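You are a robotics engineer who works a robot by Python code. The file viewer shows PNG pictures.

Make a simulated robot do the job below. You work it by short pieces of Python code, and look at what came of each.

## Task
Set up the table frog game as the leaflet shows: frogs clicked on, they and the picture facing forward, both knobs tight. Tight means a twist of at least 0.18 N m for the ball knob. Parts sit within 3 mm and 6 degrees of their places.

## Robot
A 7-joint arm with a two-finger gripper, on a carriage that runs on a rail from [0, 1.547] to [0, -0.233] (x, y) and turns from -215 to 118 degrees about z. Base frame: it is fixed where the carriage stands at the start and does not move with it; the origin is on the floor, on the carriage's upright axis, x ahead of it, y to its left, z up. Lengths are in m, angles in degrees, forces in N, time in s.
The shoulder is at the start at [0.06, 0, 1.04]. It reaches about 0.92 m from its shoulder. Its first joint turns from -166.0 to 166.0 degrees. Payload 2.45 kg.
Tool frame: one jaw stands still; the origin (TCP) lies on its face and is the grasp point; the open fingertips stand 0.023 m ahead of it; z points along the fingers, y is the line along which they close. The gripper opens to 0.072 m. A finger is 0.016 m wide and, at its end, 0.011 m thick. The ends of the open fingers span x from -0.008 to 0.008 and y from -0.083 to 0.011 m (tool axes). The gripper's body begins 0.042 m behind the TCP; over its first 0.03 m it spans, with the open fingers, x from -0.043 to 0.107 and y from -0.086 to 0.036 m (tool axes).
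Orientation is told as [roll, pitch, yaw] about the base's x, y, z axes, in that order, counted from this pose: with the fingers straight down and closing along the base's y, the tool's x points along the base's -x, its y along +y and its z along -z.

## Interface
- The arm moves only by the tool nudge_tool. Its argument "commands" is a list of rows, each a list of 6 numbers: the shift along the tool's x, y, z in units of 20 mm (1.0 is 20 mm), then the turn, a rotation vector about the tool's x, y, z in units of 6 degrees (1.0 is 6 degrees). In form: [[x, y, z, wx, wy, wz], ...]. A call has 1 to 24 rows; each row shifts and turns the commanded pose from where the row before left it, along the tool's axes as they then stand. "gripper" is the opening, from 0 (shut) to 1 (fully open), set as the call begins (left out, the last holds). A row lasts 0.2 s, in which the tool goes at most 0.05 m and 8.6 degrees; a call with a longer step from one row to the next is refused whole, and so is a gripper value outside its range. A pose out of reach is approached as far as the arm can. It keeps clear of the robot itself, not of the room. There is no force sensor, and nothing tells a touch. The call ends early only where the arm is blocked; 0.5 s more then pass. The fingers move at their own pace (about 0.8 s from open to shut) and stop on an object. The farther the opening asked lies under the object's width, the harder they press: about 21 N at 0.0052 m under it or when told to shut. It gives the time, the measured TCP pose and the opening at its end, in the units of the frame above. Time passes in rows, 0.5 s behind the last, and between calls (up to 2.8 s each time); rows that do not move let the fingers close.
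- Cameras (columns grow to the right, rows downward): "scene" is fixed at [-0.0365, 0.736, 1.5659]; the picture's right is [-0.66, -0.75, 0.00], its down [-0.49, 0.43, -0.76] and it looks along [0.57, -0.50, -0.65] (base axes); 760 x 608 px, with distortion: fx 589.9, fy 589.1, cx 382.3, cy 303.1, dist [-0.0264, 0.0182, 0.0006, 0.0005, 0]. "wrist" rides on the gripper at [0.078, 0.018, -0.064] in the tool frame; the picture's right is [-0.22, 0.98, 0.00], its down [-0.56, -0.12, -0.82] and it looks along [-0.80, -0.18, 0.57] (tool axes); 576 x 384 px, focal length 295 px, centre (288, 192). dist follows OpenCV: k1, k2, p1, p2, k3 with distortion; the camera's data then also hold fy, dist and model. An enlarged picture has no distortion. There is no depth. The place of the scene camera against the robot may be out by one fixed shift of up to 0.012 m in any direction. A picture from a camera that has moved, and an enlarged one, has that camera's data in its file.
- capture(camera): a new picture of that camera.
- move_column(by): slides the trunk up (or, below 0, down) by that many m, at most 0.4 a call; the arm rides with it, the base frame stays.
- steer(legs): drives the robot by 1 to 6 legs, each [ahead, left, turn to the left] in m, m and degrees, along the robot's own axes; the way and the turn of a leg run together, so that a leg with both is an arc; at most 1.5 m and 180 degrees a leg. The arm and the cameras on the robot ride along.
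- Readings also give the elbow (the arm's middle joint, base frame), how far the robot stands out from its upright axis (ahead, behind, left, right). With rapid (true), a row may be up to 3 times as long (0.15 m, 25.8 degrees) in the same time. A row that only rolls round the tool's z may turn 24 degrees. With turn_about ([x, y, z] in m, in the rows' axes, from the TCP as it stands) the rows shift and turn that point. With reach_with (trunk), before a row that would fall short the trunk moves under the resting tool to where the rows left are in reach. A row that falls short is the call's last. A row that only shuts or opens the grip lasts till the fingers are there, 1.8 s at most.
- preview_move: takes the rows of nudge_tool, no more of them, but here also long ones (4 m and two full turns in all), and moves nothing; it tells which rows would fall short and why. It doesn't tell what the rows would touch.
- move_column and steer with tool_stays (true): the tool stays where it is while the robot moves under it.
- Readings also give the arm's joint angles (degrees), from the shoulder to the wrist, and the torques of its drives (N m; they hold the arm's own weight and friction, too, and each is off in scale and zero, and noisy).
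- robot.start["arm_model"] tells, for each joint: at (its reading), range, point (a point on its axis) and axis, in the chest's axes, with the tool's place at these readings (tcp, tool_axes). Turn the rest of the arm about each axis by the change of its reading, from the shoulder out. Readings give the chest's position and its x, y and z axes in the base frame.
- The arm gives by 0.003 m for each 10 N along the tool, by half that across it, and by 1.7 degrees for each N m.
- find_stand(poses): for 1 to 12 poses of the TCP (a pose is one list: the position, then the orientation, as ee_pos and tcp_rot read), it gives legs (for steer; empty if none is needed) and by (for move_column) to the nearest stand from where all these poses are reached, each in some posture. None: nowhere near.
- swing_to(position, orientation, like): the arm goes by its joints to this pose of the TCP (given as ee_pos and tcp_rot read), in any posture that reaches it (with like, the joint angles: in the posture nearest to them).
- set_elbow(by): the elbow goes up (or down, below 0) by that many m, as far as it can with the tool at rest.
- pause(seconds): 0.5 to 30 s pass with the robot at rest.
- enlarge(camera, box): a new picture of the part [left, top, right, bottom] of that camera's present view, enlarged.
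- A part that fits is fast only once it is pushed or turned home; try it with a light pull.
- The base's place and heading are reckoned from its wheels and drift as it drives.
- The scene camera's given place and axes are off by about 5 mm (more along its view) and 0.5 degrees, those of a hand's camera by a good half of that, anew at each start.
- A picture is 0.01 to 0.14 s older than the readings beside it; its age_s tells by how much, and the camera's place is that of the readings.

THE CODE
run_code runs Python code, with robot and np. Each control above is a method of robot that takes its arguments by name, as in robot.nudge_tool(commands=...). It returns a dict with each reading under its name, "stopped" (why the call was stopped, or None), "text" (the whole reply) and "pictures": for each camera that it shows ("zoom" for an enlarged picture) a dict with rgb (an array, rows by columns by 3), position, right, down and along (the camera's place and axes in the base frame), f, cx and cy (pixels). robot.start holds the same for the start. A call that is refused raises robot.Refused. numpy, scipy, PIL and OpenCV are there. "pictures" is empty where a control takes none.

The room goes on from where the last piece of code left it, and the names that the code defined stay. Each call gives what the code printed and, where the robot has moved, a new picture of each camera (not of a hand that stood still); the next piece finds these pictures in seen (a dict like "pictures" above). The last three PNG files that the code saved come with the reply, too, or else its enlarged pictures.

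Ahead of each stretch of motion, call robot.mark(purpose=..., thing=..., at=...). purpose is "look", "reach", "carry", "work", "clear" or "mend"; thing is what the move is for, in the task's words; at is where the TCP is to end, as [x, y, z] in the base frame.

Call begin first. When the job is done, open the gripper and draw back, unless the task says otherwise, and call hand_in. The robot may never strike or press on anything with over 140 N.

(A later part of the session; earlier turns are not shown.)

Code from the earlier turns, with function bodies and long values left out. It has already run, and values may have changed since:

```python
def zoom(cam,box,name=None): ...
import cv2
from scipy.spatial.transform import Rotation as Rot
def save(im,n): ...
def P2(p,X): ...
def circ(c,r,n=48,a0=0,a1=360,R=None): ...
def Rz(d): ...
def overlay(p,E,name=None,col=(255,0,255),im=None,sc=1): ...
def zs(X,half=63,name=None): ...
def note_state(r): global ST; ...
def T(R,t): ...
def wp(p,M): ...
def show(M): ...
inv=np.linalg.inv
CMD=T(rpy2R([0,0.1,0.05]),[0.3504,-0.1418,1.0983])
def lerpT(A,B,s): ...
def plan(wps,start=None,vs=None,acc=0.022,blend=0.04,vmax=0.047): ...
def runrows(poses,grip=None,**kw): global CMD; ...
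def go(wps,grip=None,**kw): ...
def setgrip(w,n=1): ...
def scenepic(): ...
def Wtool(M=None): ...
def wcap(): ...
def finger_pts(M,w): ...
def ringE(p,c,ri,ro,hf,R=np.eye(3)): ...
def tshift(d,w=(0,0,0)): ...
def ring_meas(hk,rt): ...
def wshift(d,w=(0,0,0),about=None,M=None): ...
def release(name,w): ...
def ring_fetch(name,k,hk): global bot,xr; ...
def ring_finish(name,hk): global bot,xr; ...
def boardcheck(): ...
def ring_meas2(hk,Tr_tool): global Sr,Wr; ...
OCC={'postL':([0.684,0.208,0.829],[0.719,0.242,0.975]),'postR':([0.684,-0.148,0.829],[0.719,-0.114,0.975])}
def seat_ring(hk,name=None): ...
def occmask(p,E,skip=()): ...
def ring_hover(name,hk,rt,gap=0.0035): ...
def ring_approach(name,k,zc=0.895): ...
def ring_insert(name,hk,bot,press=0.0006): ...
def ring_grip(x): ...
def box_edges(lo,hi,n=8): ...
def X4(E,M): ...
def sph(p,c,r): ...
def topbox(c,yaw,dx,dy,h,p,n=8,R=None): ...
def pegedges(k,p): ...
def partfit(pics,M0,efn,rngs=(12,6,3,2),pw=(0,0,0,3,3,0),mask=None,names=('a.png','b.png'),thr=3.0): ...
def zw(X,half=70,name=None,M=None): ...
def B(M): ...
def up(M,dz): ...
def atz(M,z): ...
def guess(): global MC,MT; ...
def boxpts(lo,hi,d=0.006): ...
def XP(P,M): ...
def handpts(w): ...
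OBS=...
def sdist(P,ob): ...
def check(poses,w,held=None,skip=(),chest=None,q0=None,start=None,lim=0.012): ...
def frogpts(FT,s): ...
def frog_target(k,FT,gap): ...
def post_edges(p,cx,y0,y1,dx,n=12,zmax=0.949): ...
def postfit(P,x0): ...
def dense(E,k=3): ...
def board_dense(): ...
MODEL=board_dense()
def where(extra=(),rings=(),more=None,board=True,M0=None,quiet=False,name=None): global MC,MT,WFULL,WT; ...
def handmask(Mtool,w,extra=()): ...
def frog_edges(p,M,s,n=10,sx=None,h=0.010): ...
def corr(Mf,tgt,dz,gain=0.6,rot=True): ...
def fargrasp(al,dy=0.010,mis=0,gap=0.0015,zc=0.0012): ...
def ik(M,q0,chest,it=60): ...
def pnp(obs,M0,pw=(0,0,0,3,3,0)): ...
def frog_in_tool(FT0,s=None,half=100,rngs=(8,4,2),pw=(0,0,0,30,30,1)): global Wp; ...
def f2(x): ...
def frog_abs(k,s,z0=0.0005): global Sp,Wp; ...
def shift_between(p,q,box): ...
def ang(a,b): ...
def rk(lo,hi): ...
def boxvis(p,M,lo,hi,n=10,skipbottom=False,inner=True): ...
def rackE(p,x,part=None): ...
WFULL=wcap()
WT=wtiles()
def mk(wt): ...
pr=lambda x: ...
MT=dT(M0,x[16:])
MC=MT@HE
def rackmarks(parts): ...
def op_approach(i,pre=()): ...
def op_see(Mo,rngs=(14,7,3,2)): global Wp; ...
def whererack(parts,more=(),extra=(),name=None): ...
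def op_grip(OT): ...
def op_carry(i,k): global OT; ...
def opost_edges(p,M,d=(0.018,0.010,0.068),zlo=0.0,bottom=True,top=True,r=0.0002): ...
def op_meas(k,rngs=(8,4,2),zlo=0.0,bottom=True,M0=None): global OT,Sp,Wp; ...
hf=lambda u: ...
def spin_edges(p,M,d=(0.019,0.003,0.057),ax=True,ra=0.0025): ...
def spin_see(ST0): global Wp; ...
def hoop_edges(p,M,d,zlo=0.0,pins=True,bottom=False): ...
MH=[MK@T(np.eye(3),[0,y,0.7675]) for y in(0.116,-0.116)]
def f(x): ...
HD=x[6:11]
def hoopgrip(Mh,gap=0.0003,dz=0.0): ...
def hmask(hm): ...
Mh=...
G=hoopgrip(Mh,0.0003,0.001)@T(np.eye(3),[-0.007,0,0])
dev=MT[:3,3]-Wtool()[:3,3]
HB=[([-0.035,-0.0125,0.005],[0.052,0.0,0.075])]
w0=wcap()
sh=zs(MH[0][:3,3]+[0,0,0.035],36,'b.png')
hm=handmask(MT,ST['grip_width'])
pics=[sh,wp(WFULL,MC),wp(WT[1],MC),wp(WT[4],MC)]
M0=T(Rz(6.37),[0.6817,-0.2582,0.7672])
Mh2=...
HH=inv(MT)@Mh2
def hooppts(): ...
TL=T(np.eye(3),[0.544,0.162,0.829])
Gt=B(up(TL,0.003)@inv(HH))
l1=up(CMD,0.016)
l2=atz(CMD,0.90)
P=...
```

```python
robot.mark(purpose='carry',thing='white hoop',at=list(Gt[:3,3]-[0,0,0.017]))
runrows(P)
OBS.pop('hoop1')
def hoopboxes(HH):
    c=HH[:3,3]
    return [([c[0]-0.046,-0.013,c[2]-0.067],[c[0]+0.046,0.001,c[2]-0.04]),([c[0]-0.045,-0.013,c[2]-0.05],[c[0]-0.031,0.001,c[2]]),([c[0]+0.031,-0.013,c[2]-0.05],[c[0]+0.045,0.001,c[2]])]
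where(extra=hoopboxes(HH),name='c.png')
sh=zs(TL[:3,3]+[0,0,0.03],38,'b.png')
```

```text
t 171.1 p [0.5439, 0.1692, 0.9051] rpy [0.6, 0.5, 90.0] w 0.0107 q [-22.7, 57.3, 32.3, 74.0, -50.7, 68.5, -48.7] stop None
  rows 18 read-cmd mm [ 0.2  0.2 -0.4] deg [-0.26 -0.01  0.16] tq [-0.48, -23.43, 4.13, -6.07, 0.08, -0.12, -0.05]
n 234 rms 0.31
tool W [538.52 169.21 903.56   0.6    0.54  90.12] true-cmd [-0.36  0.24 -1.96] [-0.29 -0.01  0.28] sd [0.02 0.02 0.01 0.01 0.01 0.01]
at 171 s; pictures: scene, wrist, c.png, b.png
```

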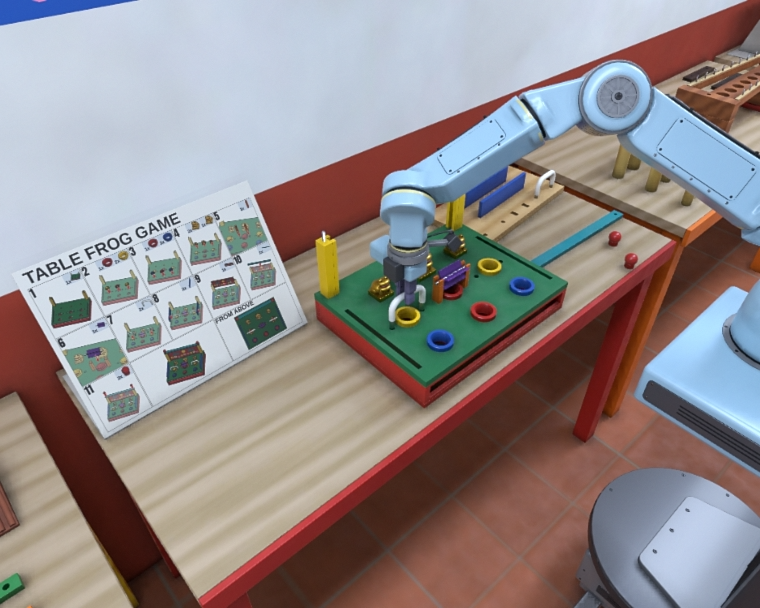

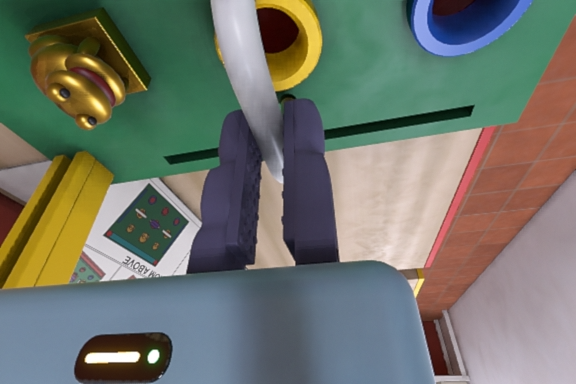

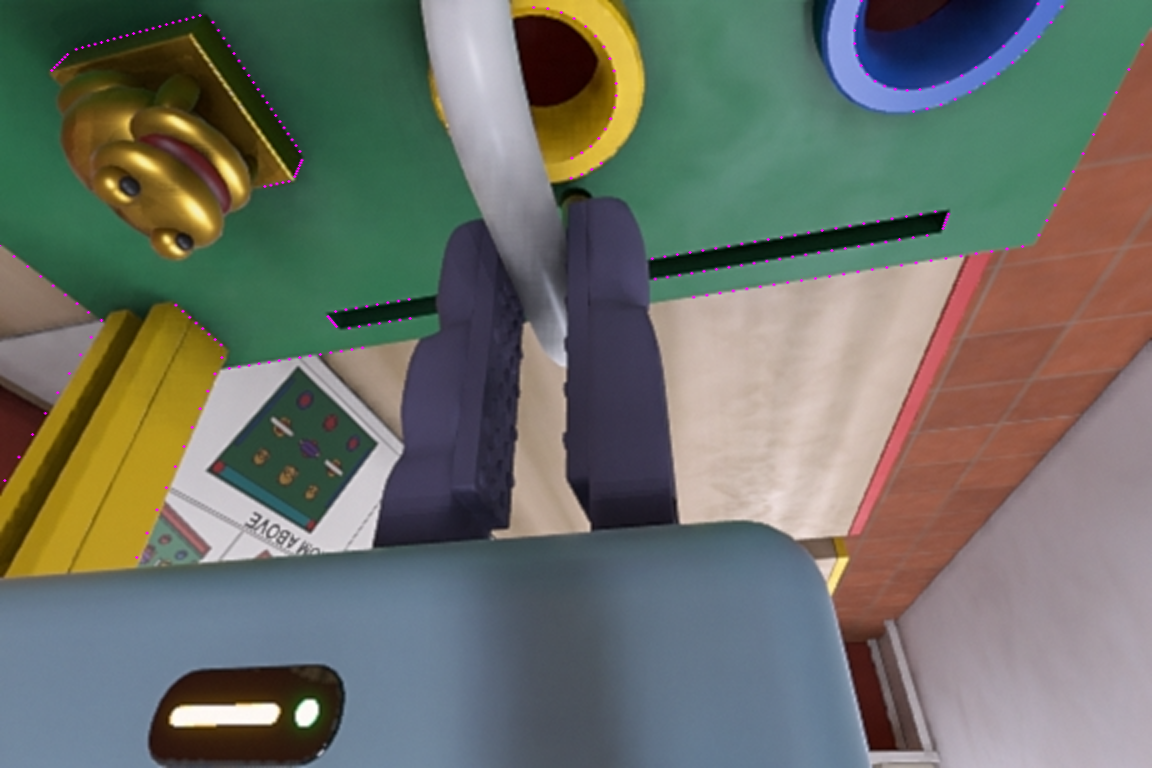

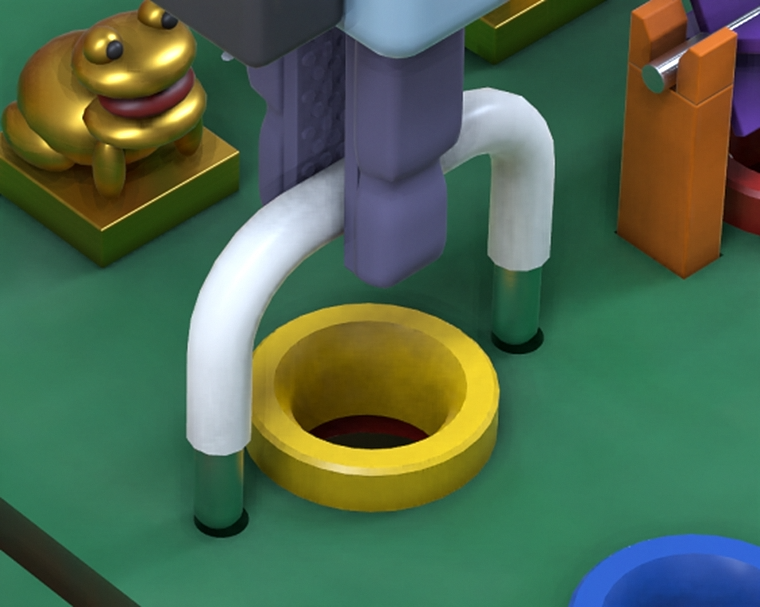

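```python
Mp=MT@HH;print('pred',(Mp[:3,3]*1000).round(2),Rot.from_matrix(Mp[:3,:3]).as_euler('xyz',degrees=True).round(2))
hm=handmask(MT,ST['grip_width'])
pics=[sh,wp(WFULL,MC),wp(WT[1],MC),wp(WT[4],MC)]
Mh3=partfit(pics,Mp,lambda p,M:hoop_edges(p,M,HD,zlo=0.0,bottom=True),rngs=(6,4,3,2),pw=(100,100,300,3,1,1),mask=hmask(hm),names=(None,None,None,None))
im=overlay(sh,X4(hoop_edges(sh,Mh3,HD,bottom=True),Mh3));im=overlay(sh,np.vstack([MODEL['hiL'],MODEL['hoL']]),col=(255,255,0),im=im)
a=im[420:560,150:290];b=im[235:375,450:590]
a0=sh['rgb'][420:560,150:290];b0=sh['rgb'][235:375,450:590]
save(cv2.resize(np.vstack([np.hstack([a,b]),np.hstack([a0,b0])]),None,fx=4,fy=4,interpolation=cv2.INTER_CUBIC),'a.png')
z=zw([0.544,0.2,0.829],32,'b.png')
overlay(z,MODEL['hoL'],'c.png',col=(255,255,0),im=overlay(z,circ(XP(np.array([[0,0.038,0]]),Mh3)[0],0.0045,36,0,360)))
```

```text
pred [543.68 161.89 830.08] [-0.29 -0.    0.28]
n 218 rms 0.45
part [544.01 162.9  830.94] [-0.21 -0.41  0.1 ] moved [ 0.33  1.01  0.86  0.09 -0.4  -0.18] sd [0.03 0.02 0.03 0.04 0.04 0.02]
at 171 s; pictures: a.png, b.png, c.png
```

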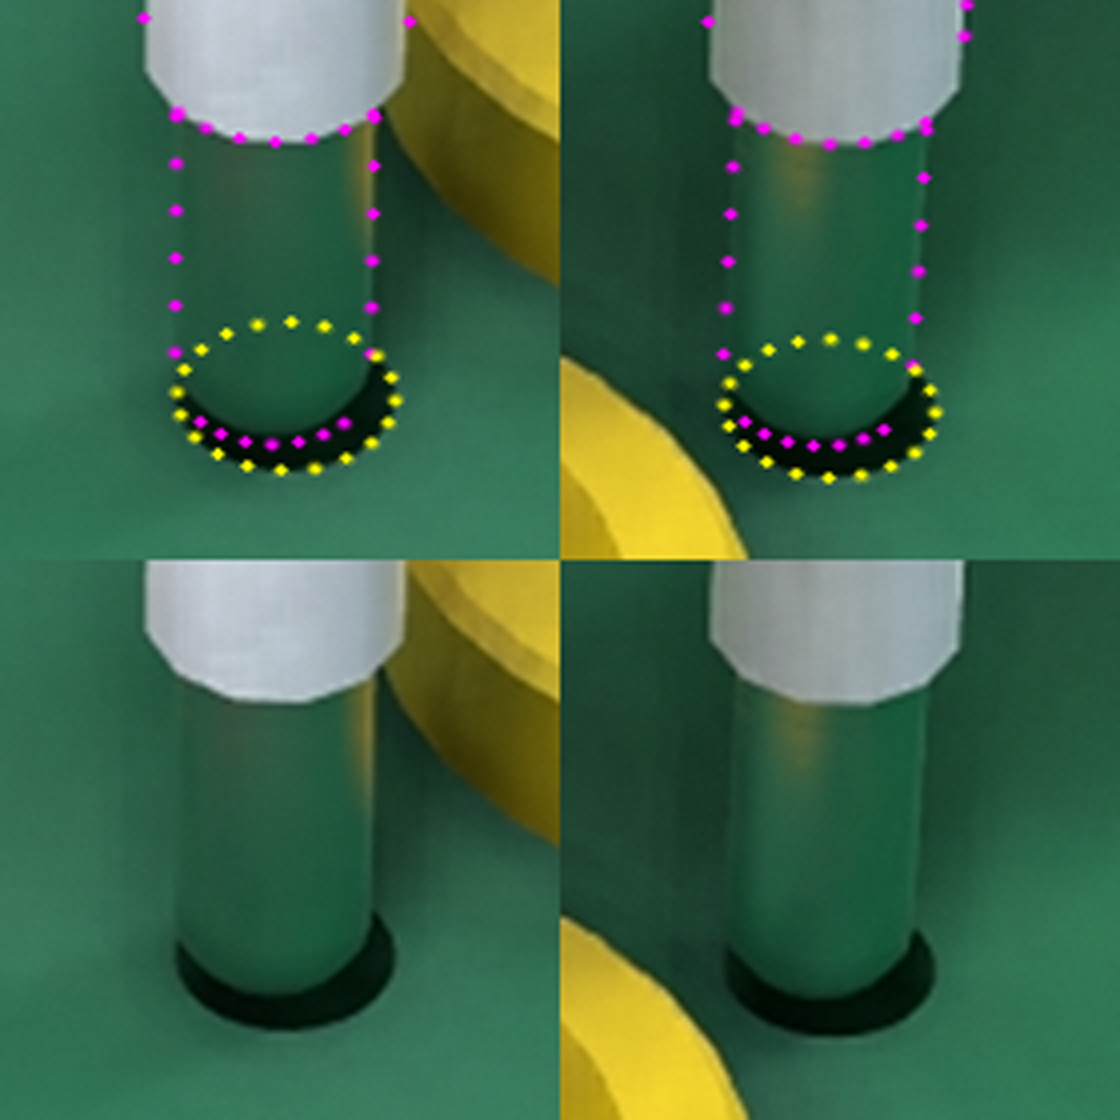

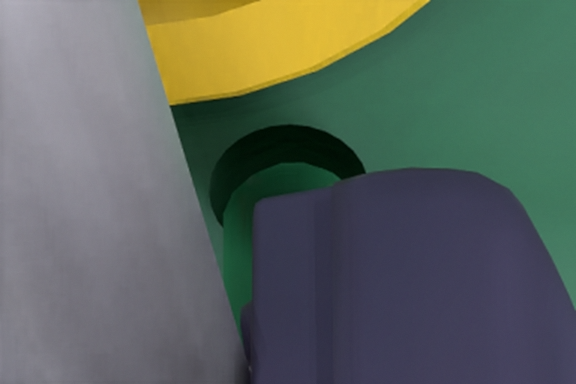

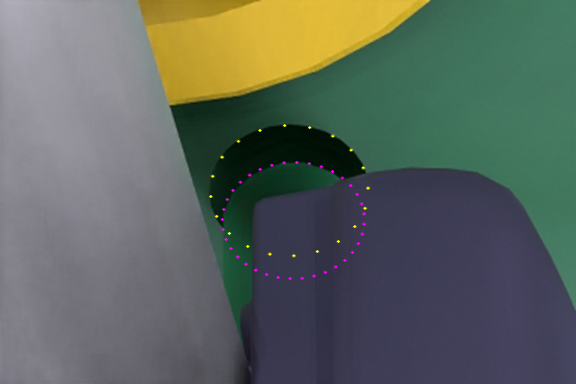

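```python
HH=inv(MT)@Mh3;print((HH[:3,3]*1000).round(2))
c=Mh3[:3,3]-MT[:3,3]+CMD[:3,3]
A=wshift([0.0,-0.0007,-0.0007],[0.15,0.3,-0.1],about=c)
runrows([A,up(A,-0.0025),up(A,-0.005)])
def hoopnow(tgt,zl=0.829,names=(None,None,None,None)):
    global Mh3,sh
    where(extra=hoopboxes(HH),quiet=True)
    sh=zs(tgt[:3,3]+[0,0,0.03],38,'b.png')
    Mp=MT@HH;print('pred',(Mp[:3,3]*1000).round(2),Rot.from_matrix(Mp[:3,:3]).as_euler('xyz',degrees=True).round(2))
    hm=handmask(MT,ST['grip_width']);zlo=max(0,zl-Mp[2,3])
    pics=[sh,wp(WFULL,MC),wp(WT[1],MC),wp(WT[4],MC)]
    Mh3=partfit(pics,Mp,lambda p,M:hoop_edges(p,M,HD,zlo=min(zlo+0.002,0.015),pins=zlo<0.013),rngs=(8,5,3,2),pw=(100,100,300,3,1,1),mask=hmask(hm),names=names)
    return Mh3
hoopnow(TL);z=zw([0.544,0.2,0.829],32,'c.png')
```

```text
[ 5.65 -6.24 72.62]
t 171.9 p [0.5442, 0.1675, 0.8999] rpy [0.8, 0.1, 89.9] w 0.0107 q [-22.4, 57.7, 32.4, 74.3, -50.4, 67.8, -48.5] stop None
  rows 3 read-cmd mm [ 0.1 -0.6  0. ] deg [-0.01 -0.11  0.16] tq [-1.01, -22.71, 4.17, -6.43, 0.08, 0.15, -0.13]
tool W [538.43 167.87 898.51   0.92   0.18  90.08] true-cmd [-0.85 -0.22 -1.36] [-0.08  0.02  0.33] sd [0.02 0.02 0.01 0.01 0.01 0.01]
pred [543.5  162.01 825.82] [ 0.16 -0.08  0.05]
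n 224 rms 0.49
part [543.66 161.34 825.39] [ 0.12 -0.27 -0.07] moved [ 0.16 -0.67 -0.43 -0.04 -0.19 -0.12] sd [0.05 0.04 0.04 0.05 0.05 0.03]
at 172 s; pictures: scene, wrist, b.png, c.png
```

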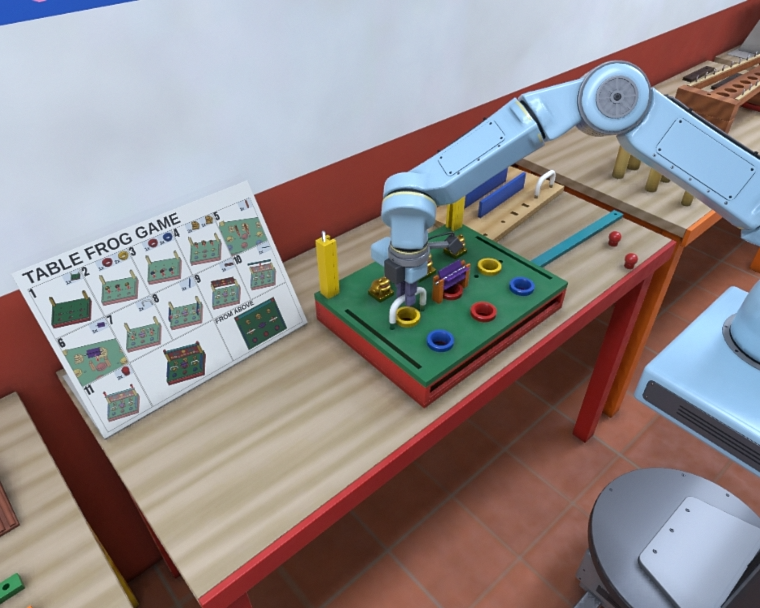

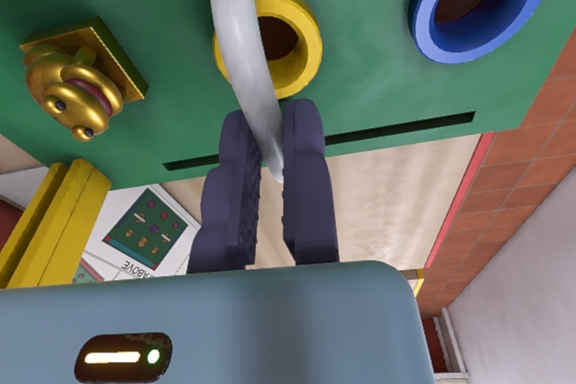

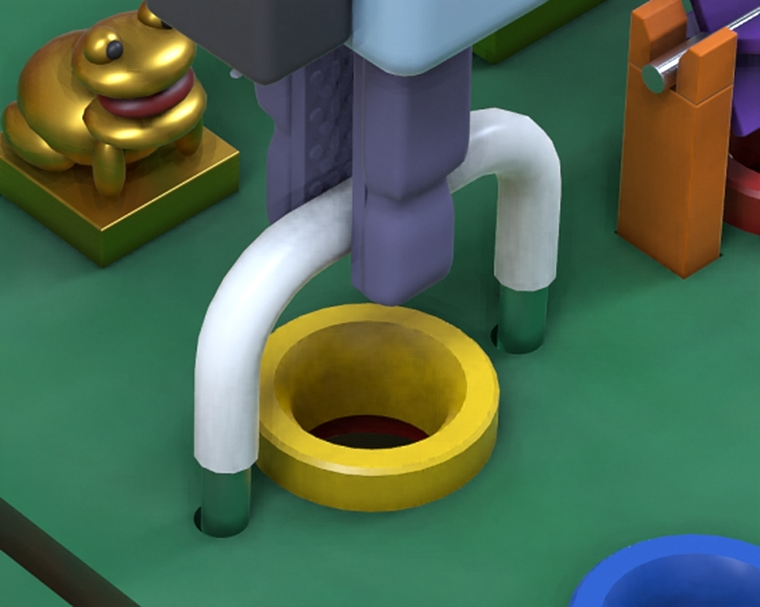

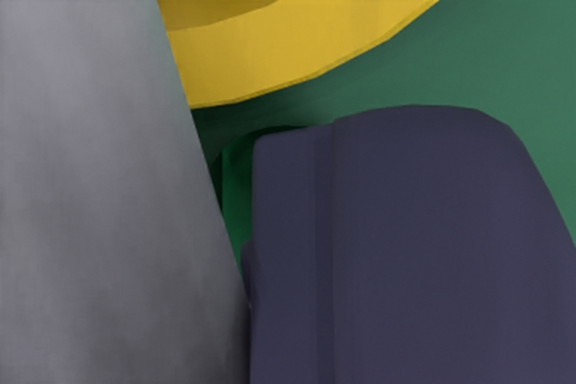

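```python
A=wshift([0.0002,0.0004,-0.002])
runrows([A,up(A,-0.004),up(A,-0.008),up(A,-0.0102)])
hoopnow(TL)
```

```text
t 172.9 p [0.5451, 0.1695, 0.8893] rpy [0.7, 0.1, 90.0] w 0.0107 q [-22.7, 58.7, 32.1, 74.1, -50.5, 66.7, -48.0] stop None
  rows 4 read-cmd mm [0.8 1.  1.6] deg [-0.01 -0.21  0.26] tq [-1.7, -20.35, 3.64, -4.8, 0.09, -0.41, -0.05]
tool W [539.11 168.74 888.4    0.87   0.17  90.11] true-cmd [-0.36  0.25  0.73] [-0.08 -0.04  0.36] sd [0.02 0.01 0.01 0.01 0.01 0.01]
pred [544.27 162.89 815.71] [ 0.16 -0.14  0.08]
n 198 rms 0.47
part [544.54 161.98 815.14] [-0.07 -0.37 -0.13] moved [ 0.27 -0.91 -0.57 -0.24 -0.23 -0.21] sd [0.06 0.04 0.03 0.06 0.06 0.03]
at 173 s; pictures: scene, wrist, b.png
```

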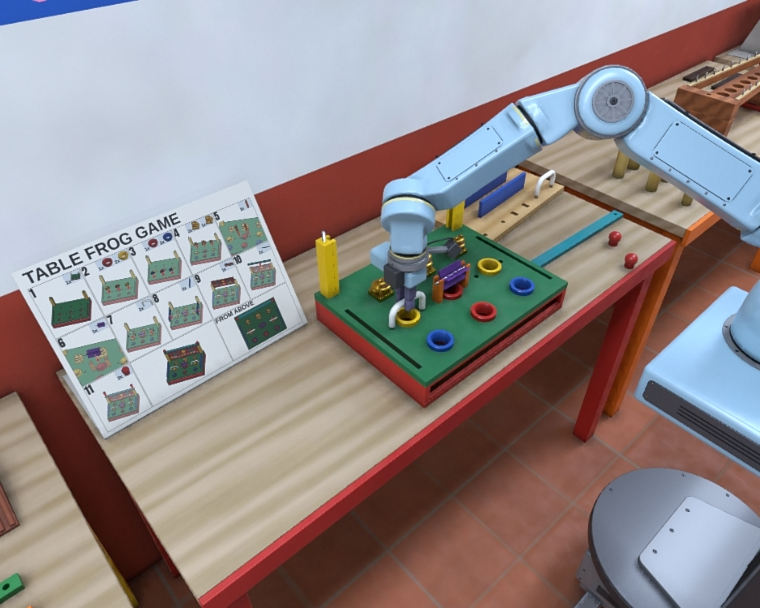

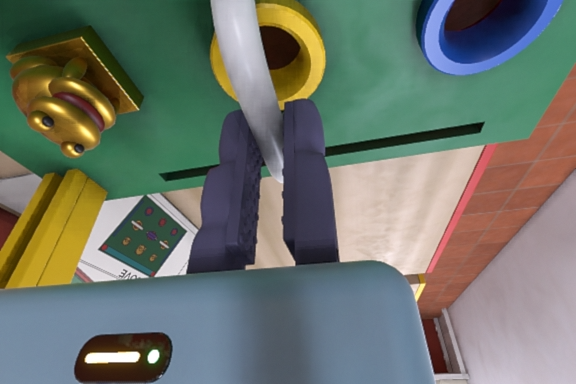

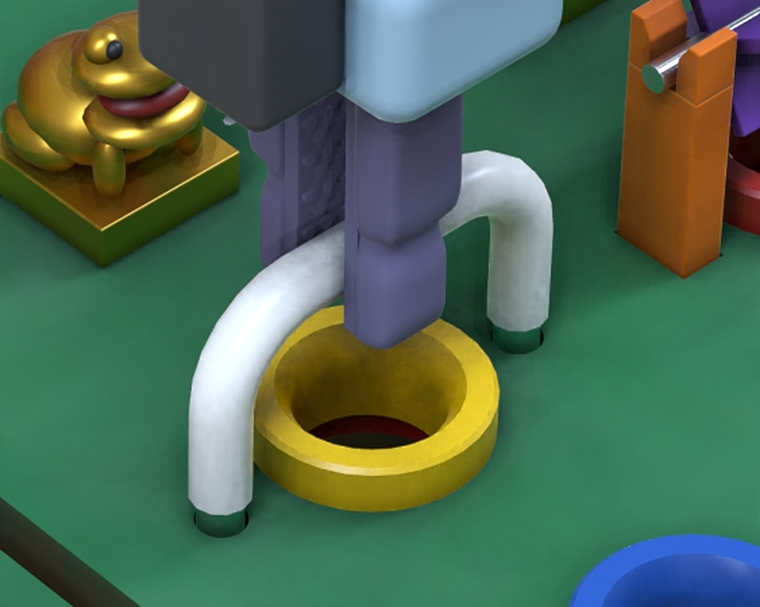

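```python
z1=zoom('scene',[120,310,170,355],'a.png')
z2=zoom('scene',[155,335,215,390],'b.png')
z3=zoom('scene',[160,290,210,335],'c.png')
```

```text
at 173 s; pictures: a.png, b.png, c.png
```

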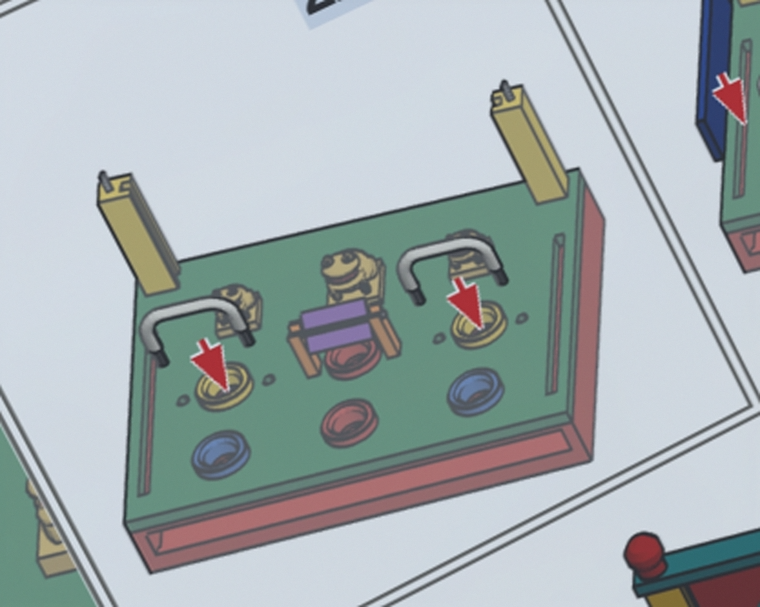

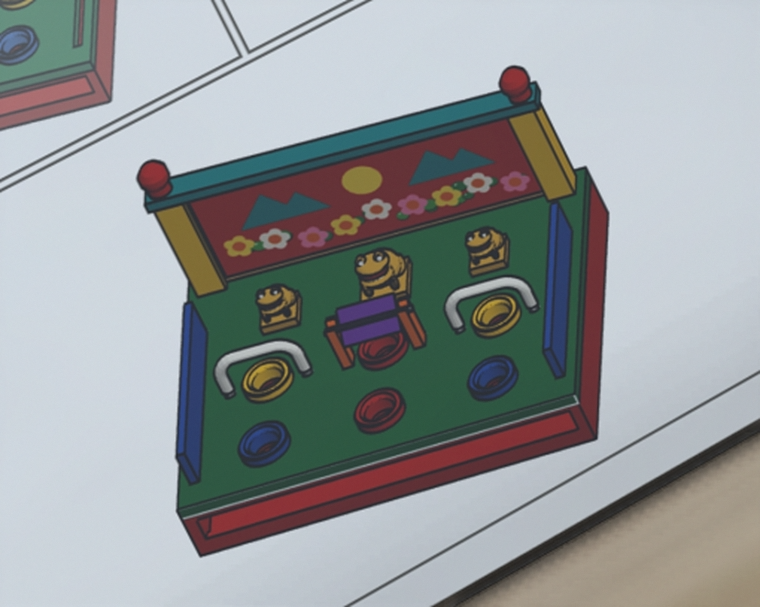

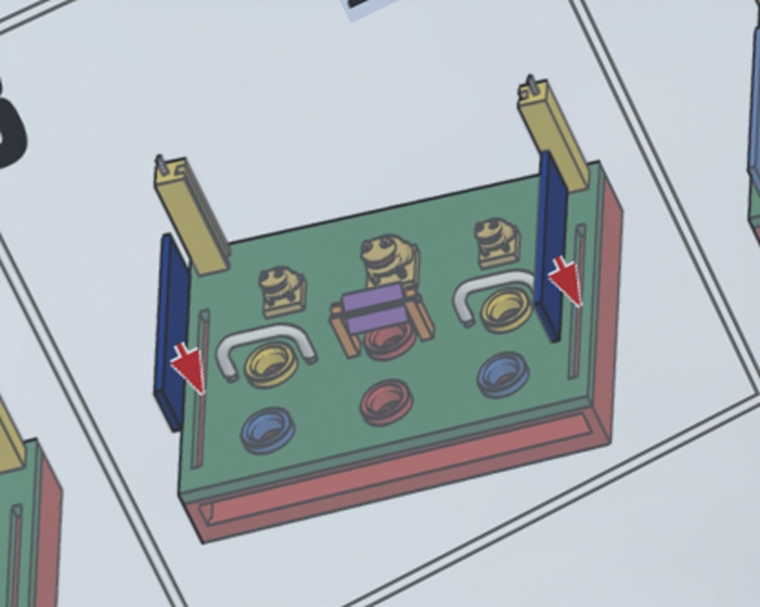

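```python
release('white hoop',0.028)
OBS['hoopL']=(np.eye(4),np.array([0.538,0.118,0.829]),np.array([0.55,0.206,0.881]))
OCC['hoopL']=(np.array([0.537,0.117,0.829]),np.array([0.551,0.207,0.882]))
for k in('hiL','hoL'): MODEL.pop(k)
MH[1]=T(Rz(6.35),[0.7077,-0.4883,0.7672])
G=hoopgrip(MH[1],0.0035,0.004)@T(np.eye(3),[-0.007,0,0]);print(show(G))
A=wshift([-0.003,0,0.004]);A2=wshift([-0.003,0,0.06])
mid=T(lerpT(A2,G,0.6)[:3,:3],[0.60,-0.33,0.955])
P=plan([A,A2,mid,atz(G,0.90),G],vs=[0.008,0.03,None,None,0.025],blend=[0.003,0.025,0.10,0.03])
m=check(P,0.028,lim=0.02)
```

```text
t 173.5 p [0.5437, 0.1686, 0.8866] rpy [0.7, 0.1, 90.0] w 0.0276 q [-22.6, 58.7, 32.0, 74.6, -50.6, 66.1, -47.6] stop None
  rows 1 read-cmd mm [-0.6  0.1 -1.1] deg [-0.01 -0.21  0.26] tq [-0.6, -23.05, 4.35, -6.14, 0.09, -0.01, -0.09]
[ 702.28 -482.39  843.89    0.      0.     96.35]
21 rows; ik err 0.0000 q end [  25.   68.   10.   53.  -30.   70. -132.] min q4 53 min|q6| 52 q7 range -133.0 -56.0
  close: [(('fix', 'hoopL'), np.float64(-0.3), 0), (('fix', 'hoop2'), np.float64(3.5), 19), (('mov', 'hoop2'), np.float64(12.5), 19), (('mov', 'hoopL'), np.float64(14.1), 1), (('mov', 'blue1'), np.float64(19.7), 20)]
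at 174 s; pictures: scene, wrist
```

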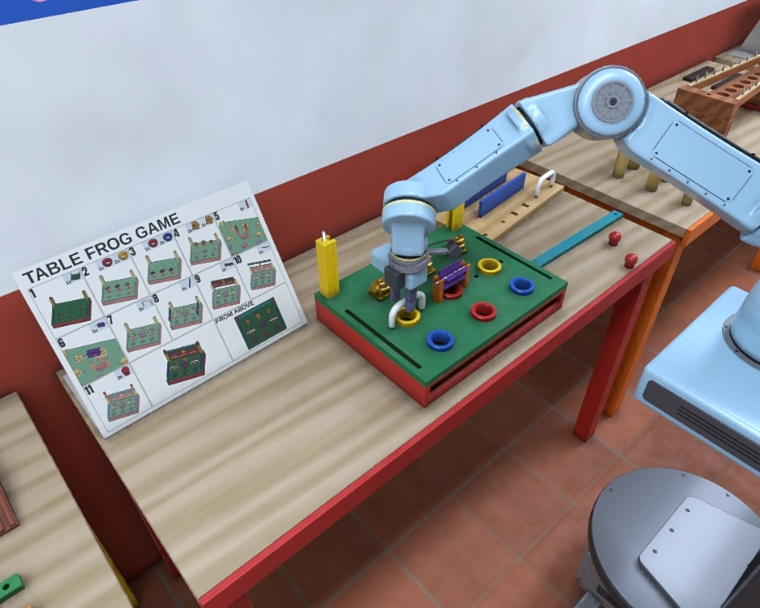

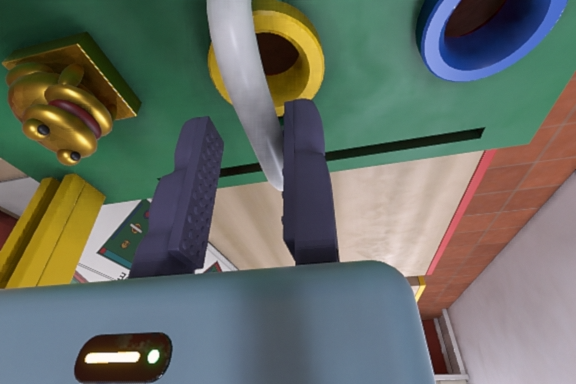

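```python
s2=zs(MH[1][:3,3]+[0,0,0.035],32,'b.png')
Mq=partfit([s2],MH[1],lambda p,M:hoop_edges(p,M,HD,zlo=0.0105),rngs=(8,5,3,2),pw=(100,100,10000,30,10,10),names=('a.png',))
assert np.linalg.norm(Mq[:3,3]-MH[1][:3,3])<0.003
MH[1]=Mq
G=hoopgrip(MH[1],0.0035,0.004)@T(np.eye(3),[-0.007,0,0]);print(show(G))
P=plan([A,A2,mid,atz(G,0.90),G],vs=[0.008,0.03,None,None,0.025],blend=[0.003,0.025,0.10,0.03])
robot.mark(purpose='reach',thing='white hoop',at=list(G[:3,3]))
runrows(P)
whererack(['holes','blue1','blue2','rack'],extra=[([-0.04,-0.017,0.005],[0.055,-0.002,0.08])],name='c.png')
sh=zs(MH[1][:3,3]+[0,0,0.035],32,'b.png')
```

```text
n 142 rms 0.34
part [ 707.35 -486.83  767.19] [-0.   -0.01  6.37] moved [-0.35  1.47 -0.01 -0.   -0.01  0.02] sd [0.04 0.06 0.03 0.01 0.03 0.01]
[ 701.92 -480.93  843.89    0.      0.     96.37]
t 178.1 p [0.7035, -0.4792, 0.8445] rpy [0.0, 0.3, 96.4] w 0.0276 q [33.2, 70.9, 31.5, 52.9, -54.6, 74.8, -122.6] stop None
  rows 21 read-cmd mm [1.6 1.7 0.6] deg [-0.3  -0.03  0.03] tq [-1.03, -25.88, 4.18, -6.1, 0.07, -0.12, -0.05]
n 40 rms 0.38
tool W [ 697.18 -478.22  843.15   -0.31    0.63   96.36] true-cmd [ 0.06  2.71 -0.74] [-0.59 -0.38 -0.01] sd [0.09 0.11 0.17 0.1  0.06 0.05]
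at 178 s; pictures: scene, wrist, a.png, c.png, b.png
```

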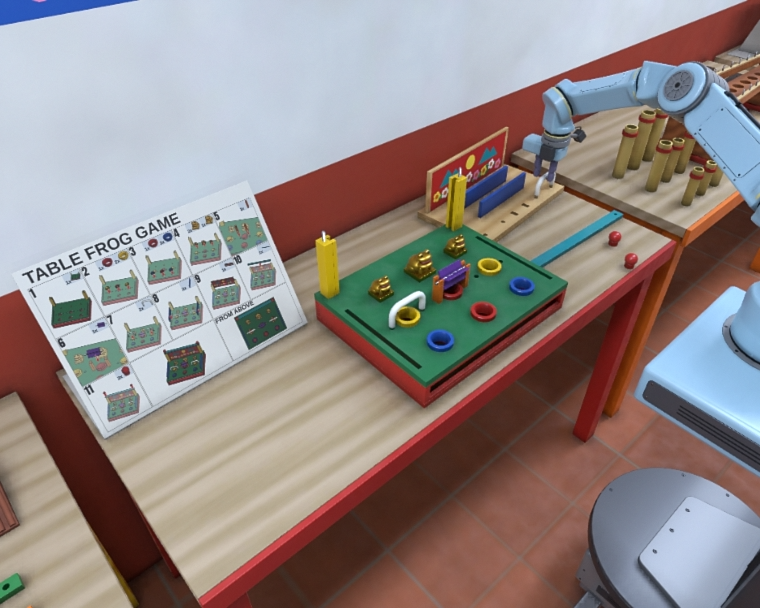

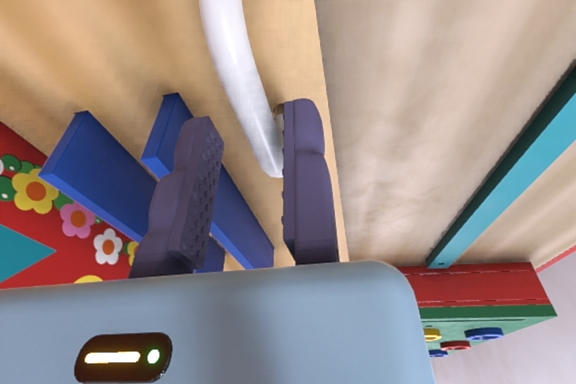

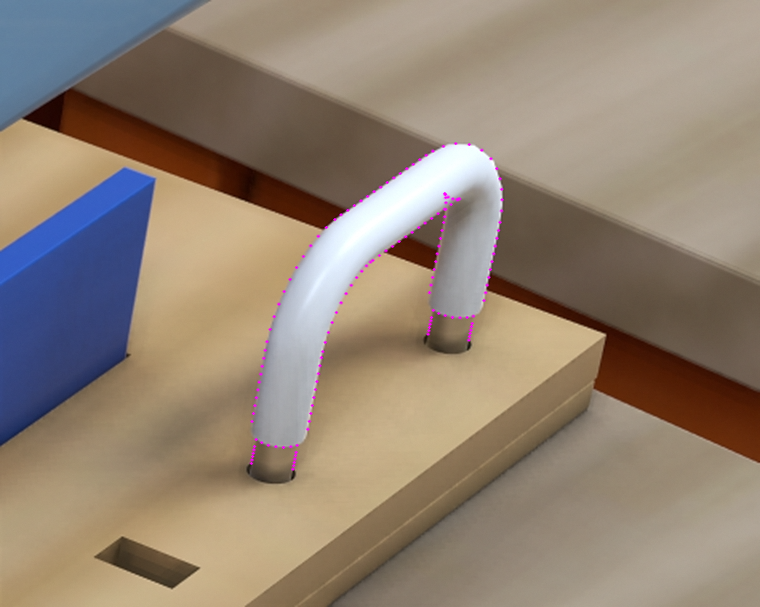

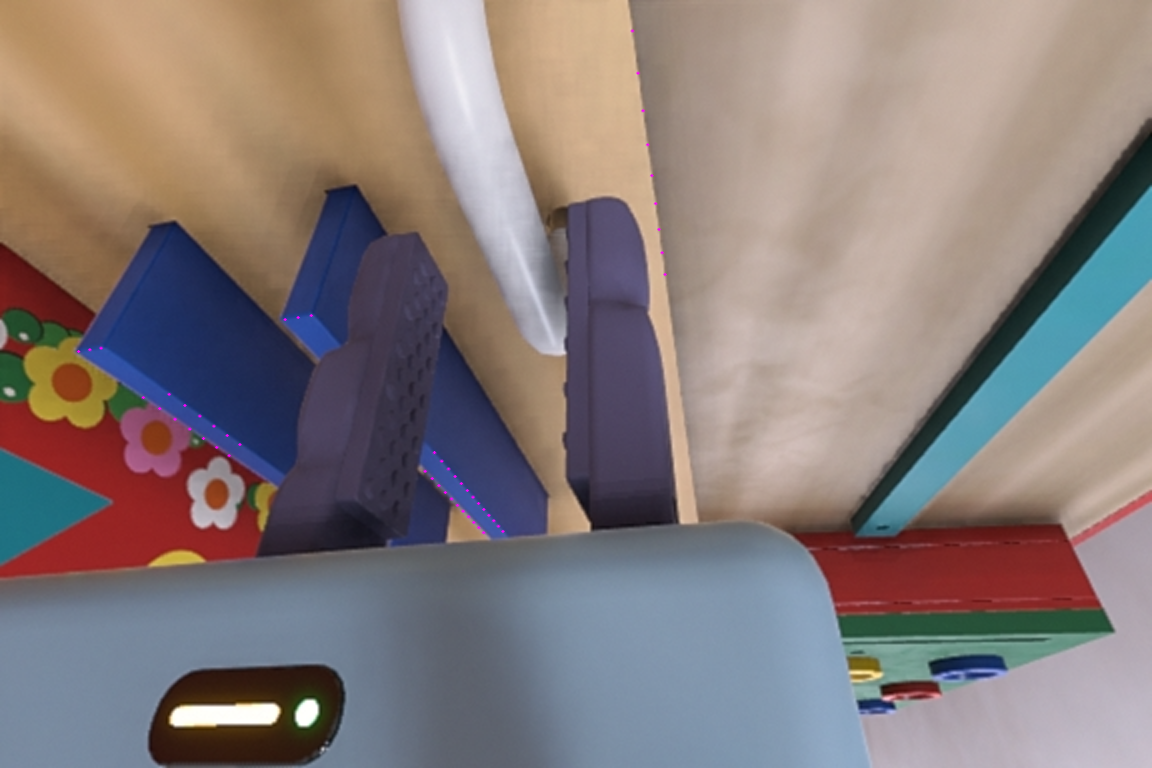

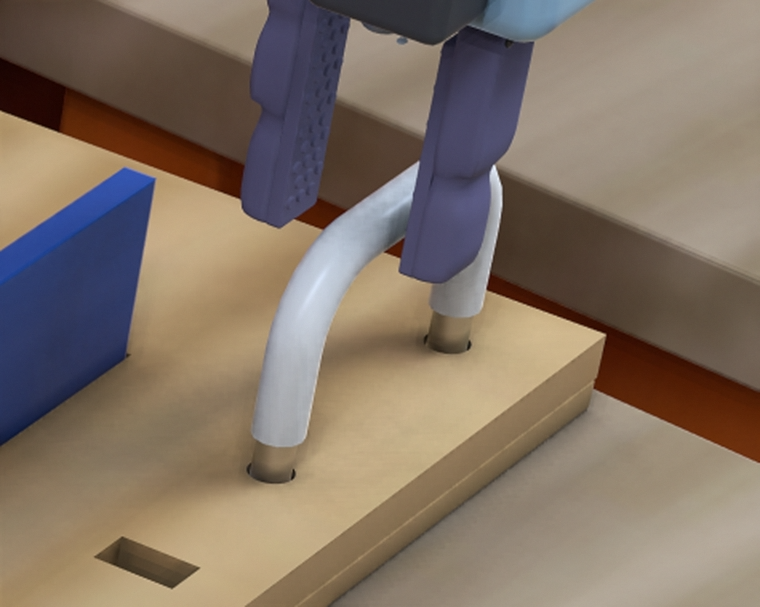

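```python
RW2=[wp(WFULL,MC)]+[wp(p,MC) for p in WT]
hm=handmask(MT,ST['grip_width'])
pics=[sh,wp(WFULL,MC),wp(WT[1],MC),wp(WT[4],MC)]
Mh=partfit(pics,MH[1],lambda p,M:hoop_edges(p,M,HD,zlo=0.0105),rngs=(8,4,3,2),pw=(100,100,3000,30,1,1),mask=hmask(hm),names=(None,None,'c.png',None))
print('bar in tool',XP(np.array([[0,0,HD[0]]]),inv(MT)@Mh)*1000)
assert np.linalg.norm(Mh[:3,3]-MH[1][:3,3])<0.002
G=hoopgrip(Mh,-0.0001,0.001)@T(np.eye(3),[-0.0065,0,0])
dev=MT[:3,3]-Wtool()[:3,3];G[:3,3]-=0.7*dev
print(show(G),show(CMD))
robot.mark(purpose='reach',thing='white hoop',at=list(G[:3,3]))
go([G],vs=[0.006])
setgrip(0.0)
whererack(['holes','blue1','blue2','rack'],extra=HB)
sh=zs(MH[1][:3,3]+[0,0,0.035],32,'b.png')
hm=handmask(MT,ST['grip_width'])
pics=[sh,wp(WFULL,MC),wp(WT[1],MC),wp(WT[4],MC)]
Mh2=partfit(pics,Mh,lambda p,M:hoop_edges(p,M,HD,zlo=0.0105),rngs=(8,5,3,2),pw=(100,100,3000,30,1,1),mask=hmask(hm),names=('a.png',None,'c.png',None))
HH=inv(MT)@Mh2;print('in hand',(HH[:3,3]*1000).round(2),XP(np.array([[0,0,HD[0]]]),HH)*1000)
```

```text
n 213 rms 0.48
part [ 707.37 -486.87  767.15] [-0.   -0.03  6.37] moved [ 0.02 -0.04 -0.04  0.   -0.02  0.  ] sd [0.04 0.03 0.03 0.02 0.04 0.02]
bar in tool [[ 9.5468 -9.0482 16.4581]]
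[ 705.51 -482.96  841.36    0.      0.     96.37] [ 701.92 -480.93  843.89    0.      0.     96.37]
t 179.0 p [0.7067, -0.4833, 0.842] rpy [0.0, 0.4, 96.4] w 0.0276 q [32.8, 71.9, 31.2, 50.6, -54.7, 75.8, -123.9] stop None
  rows 2 read-cmd mm [ 1.2 -0.3  0.6] deg [-0.4  -0.04  0.03] tq [-0.45, -25.87, 3.76, -6.2, 0.15, -0.22, -0.06]
t 179.7 p [0.7068, -0.4834, 0.8421] rpy [0.0, 0.4, 96.4] w 0.0109 q [32.8, 71.9, 31.2, 50.6, -54.7, 75.8, -123.9] stop None
  rows 1 read-cmd mm [ 1.3 -0.4  0.7] deg [-0.4  -0.04  0.03] tq [-0.66, -25.38, 3.69, -6.19, 0.12, -0.05, -0.08]
n 41 rms 0.37
tool W [ 701.56 -482.17  841.55   -0.      0.54   96.38] true-cmd [0.84 0.8  0.19] [-0.54 -0.06  0.01] sd [0.1  0.09 0.12 0.06 0.08 0.05]
n 197 rms 0.52
part [ 706.71 -487.    767.11] [0.06 0.53 6.49] moved [-0.66 -0.12 -0.04 -0.    0.56  0.12] sd [0.05 0.05 0.04 0.02 0.05 0.02]
in hand [ 4.67 -4.58 74.49] [[ 5.2922 -5.1336 14.7975]]
at 180 s; pictures: scene, wrist, b.png, a.png, c.png
```

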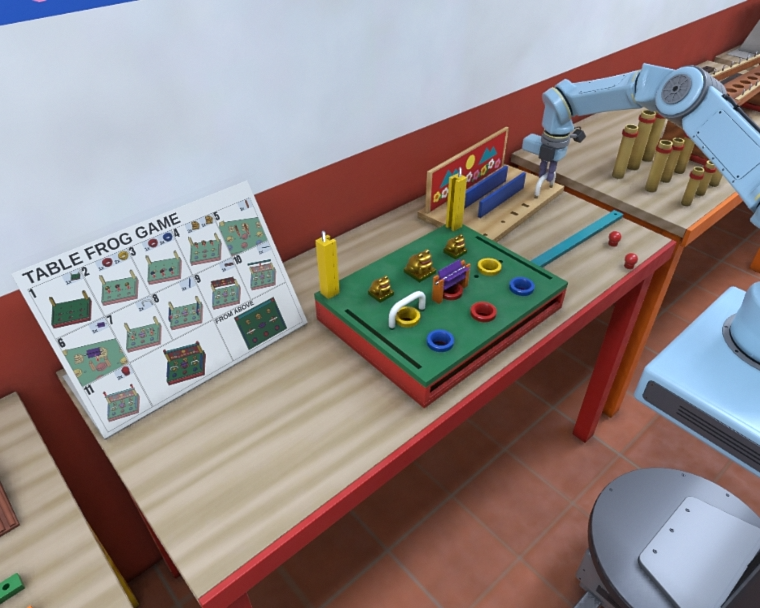

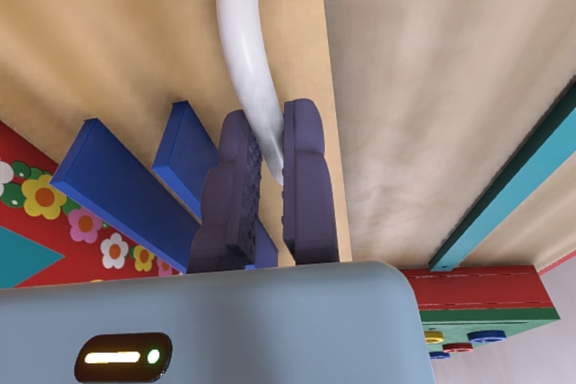

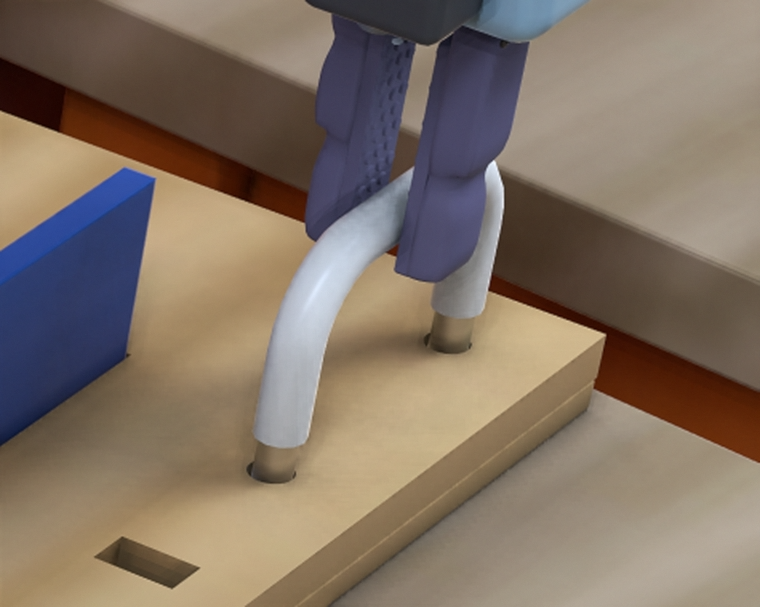

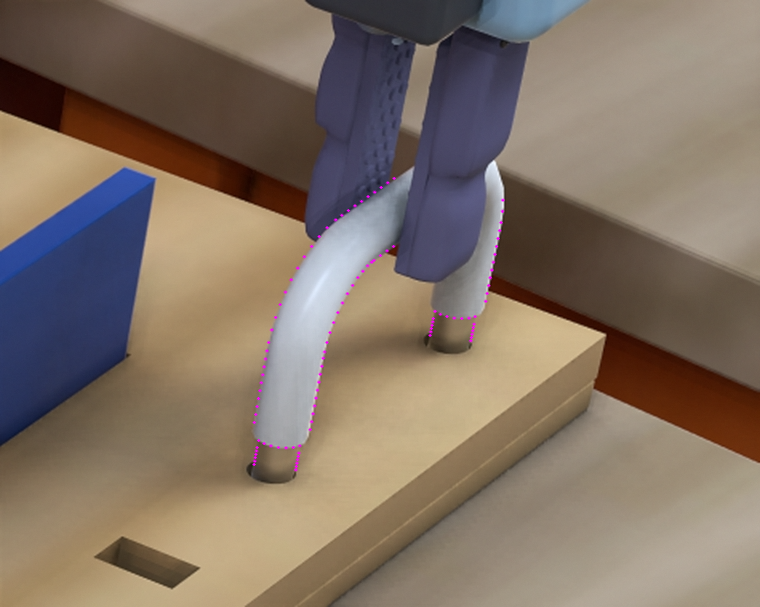

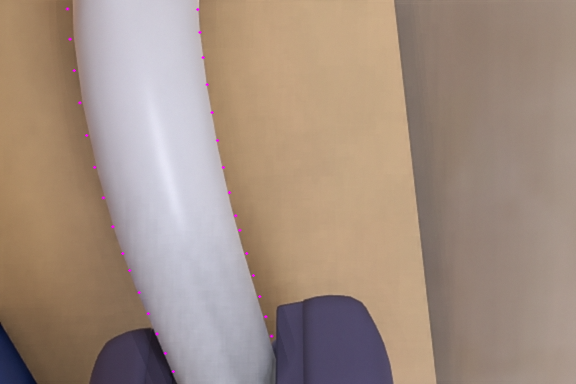

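```python
RW3=[wp(WFULL,MC)]+[wp(p,MC) for p in WT]
RS2=[zs([0.77,-0.36,0.80],42),zs([0.85,-0.26,0.84],42),zs([0.87,-0.45,0.84],42),zs([0.82,-0.36,0.82],63)]
OBS.pop('hoop2')
TR=T(np.eye(3),[0.544,-0.068,0.829])
Gt=B(up(TR,0.003)@inv(HH));print(show(Gt))
P=plan([up(CMD,0.016),atz(CMD,0.92),T(lerpT(CMD,Gt,0.5)[:3,:3],[0.60,-0.27,0.945]),atz(Gt,0.95),Gt],vs=[0.01,0.035,None,None,0.025],blend=[0.004,0.04,0.08,0.025])
m=check(P,0.011,held=XP(hooppts(),HH),lim=0.02)
```

```text
[543.54 -62.54 906.39  -0.53   0.6   89.89]
16 rows; ik err 0.0000 q end [-13.  40.   9. 104. -22.  42. -72.] min q4 51 min|q6| 42 q7 range -133.0 -72.0
  close: [(('held', 'rack'), np.float64(-8.1), 0), (('held', 'board'), np.float64(3.0), 15), (('held', 'ringmR'), np.float64(9.0), 15), (('held', 'table'), np.float64(9.0), 0)]
at 180 s; pictures: 931_zoom.png, 932_zoom.png, 933_zoom.png
```

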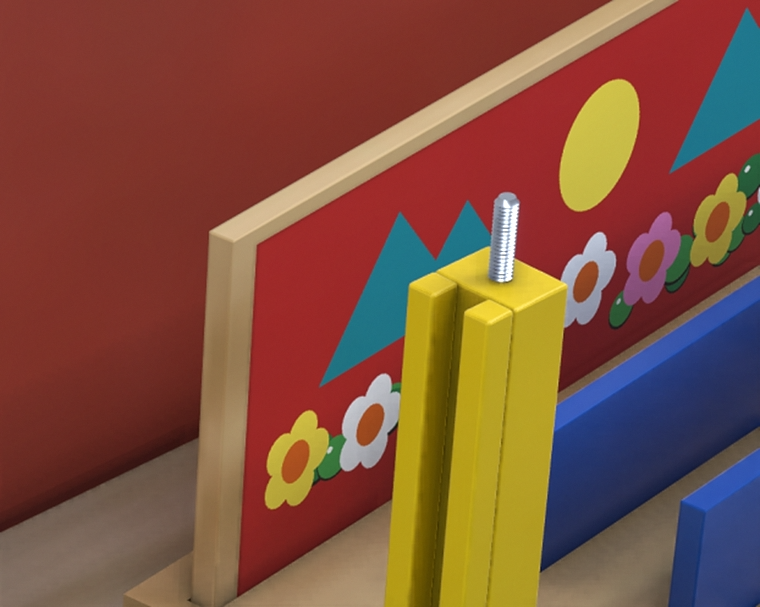

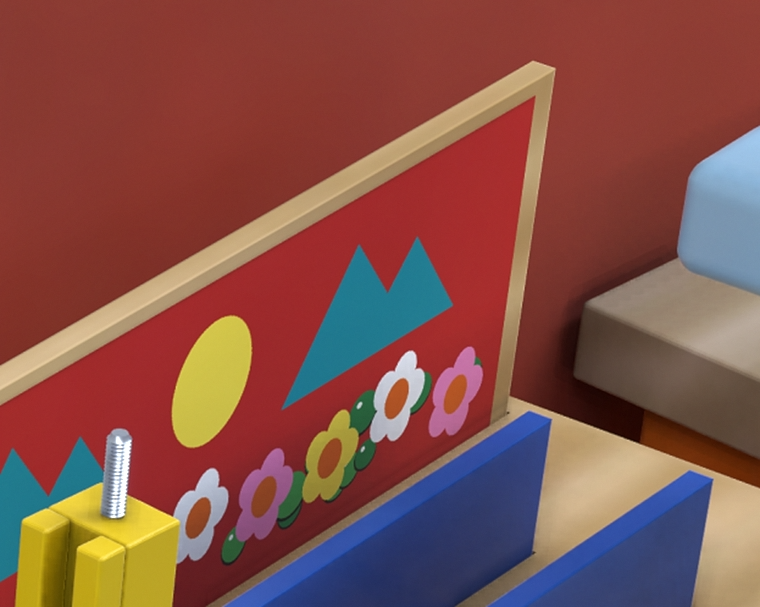

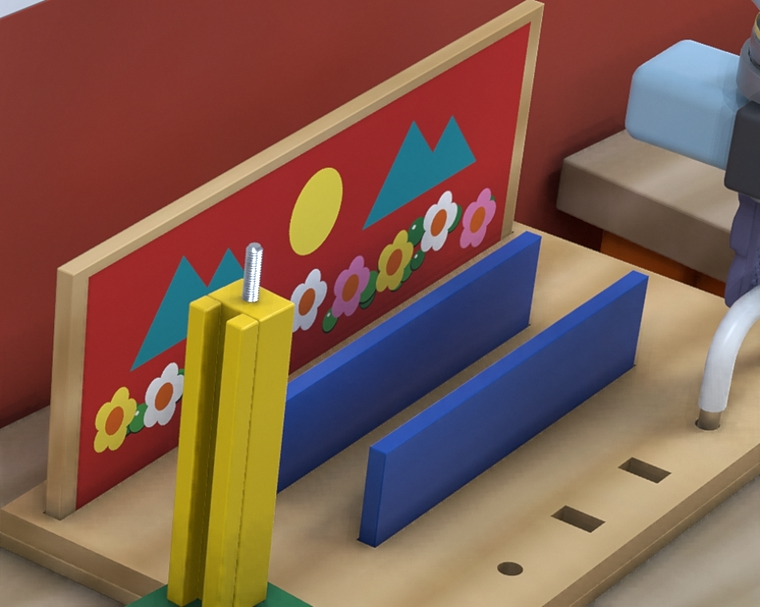

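```python
robot.mark(purpose='carry',thing='white hoop',at=list(Gt[:3,3]-[0,0,0.017]))
runrows(P)
where(extra=hoopboxes(HH),name=None)
sh=zs(TR[:3,3]+[0,0,0.03],34,'b.png')
Mp=MT@HH;print('pred',(Mp[:3,3]*1000).round(2),Rot.from_matrix(Mp[:3,:3]).as_euler('xyz',degrees=True).round(2))
hm=handmask(MT,ST['grip_width'])
pics=[sh,wp(WFULL,MC),wp(WT[1],MC),wp(WT[4],MC)]
Mh3=partfit(pics,Mp,lambda p,M:hoop_edges(p,M,HD,zlo=0.002,bottom=False),rngs=(8,5,3,2),pw=(100,100,300,3,1,1),mask=hmask(hm),names=(None,None,None,None))
def pinviews(sh,Mh3,keys,name='a.png'):
    im=overlay(sh,X4(hoop_edges(sh,Mh3,HD,bottom=True),Mh3));im=overlay(sh,np.vstack([MODEL[k] for k in keys]),col=(255,255,0),im=im)
    o=[]
    for I in(im,sh['rgb']):
        r=[]
        for s in(1,-1):
            u,v=P2(sh,XP(np.array([[0,s*0.038,0.008]]),Mh3))[0].astype(int);r.append(I[v-70:v+70,u-70:u+70])
        o.append(np.hstack(r))
    save(cv2.resize(np.vstack(o),None,fx=3,fy=3,interpolation=cv2.INTER_CUBIC),name)
pinviews(sh,Mh3,('hiR','hoR'))
z=zw([0.544,-0.030,0.829],32)
overlay(z,MODEL['hiR'],'c.png',col=(255,255,0),im=overlay(z,circ(XP(np.array([[0,0.038,0]]),Mh3)[0],0.0045,36,0,360)))
```

```text
t 183.5 p [0.5433, -0.0622, 0.905] rpy [-0.6, 0.6, 90.1] w 0.0109 q [3.5, 44.5, 33.3, 104.2, -49.2, 49.1, -53.0] stop None
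  rows 16 read-cmd mm [-0.2  0.3 -1.4] deg [-0.   -0.07  0.21] tq [-0.45, -19.13, 4.05, -5.41, 0.06, -0.07, -0.16]
n 368 rms 0.36
tool W [538.28 -62.62 904.29  -0.54   0.81  90.31] true-cmd [-0.46 -0.08 -2.09] [-0.21 -0.01  0.42] sd [0.02 0.01 0.02 0.01 0.01 0.  ]
pred [543.6  -68.31 829.93] [-0.21 -0.01  0.42]
n 198 rms 0.40
part [544.09 -66.74 830.34] [-0.45 -0.42  0.3 ] moved [ 0.49  1.57  0.42 -0.24 -0.41 -0.13] sd [0.03 0.04 0.03 0.04 0.04 0.02]
at 184 s; pictures: scene, wrist, b.png, a.png, c.png
```

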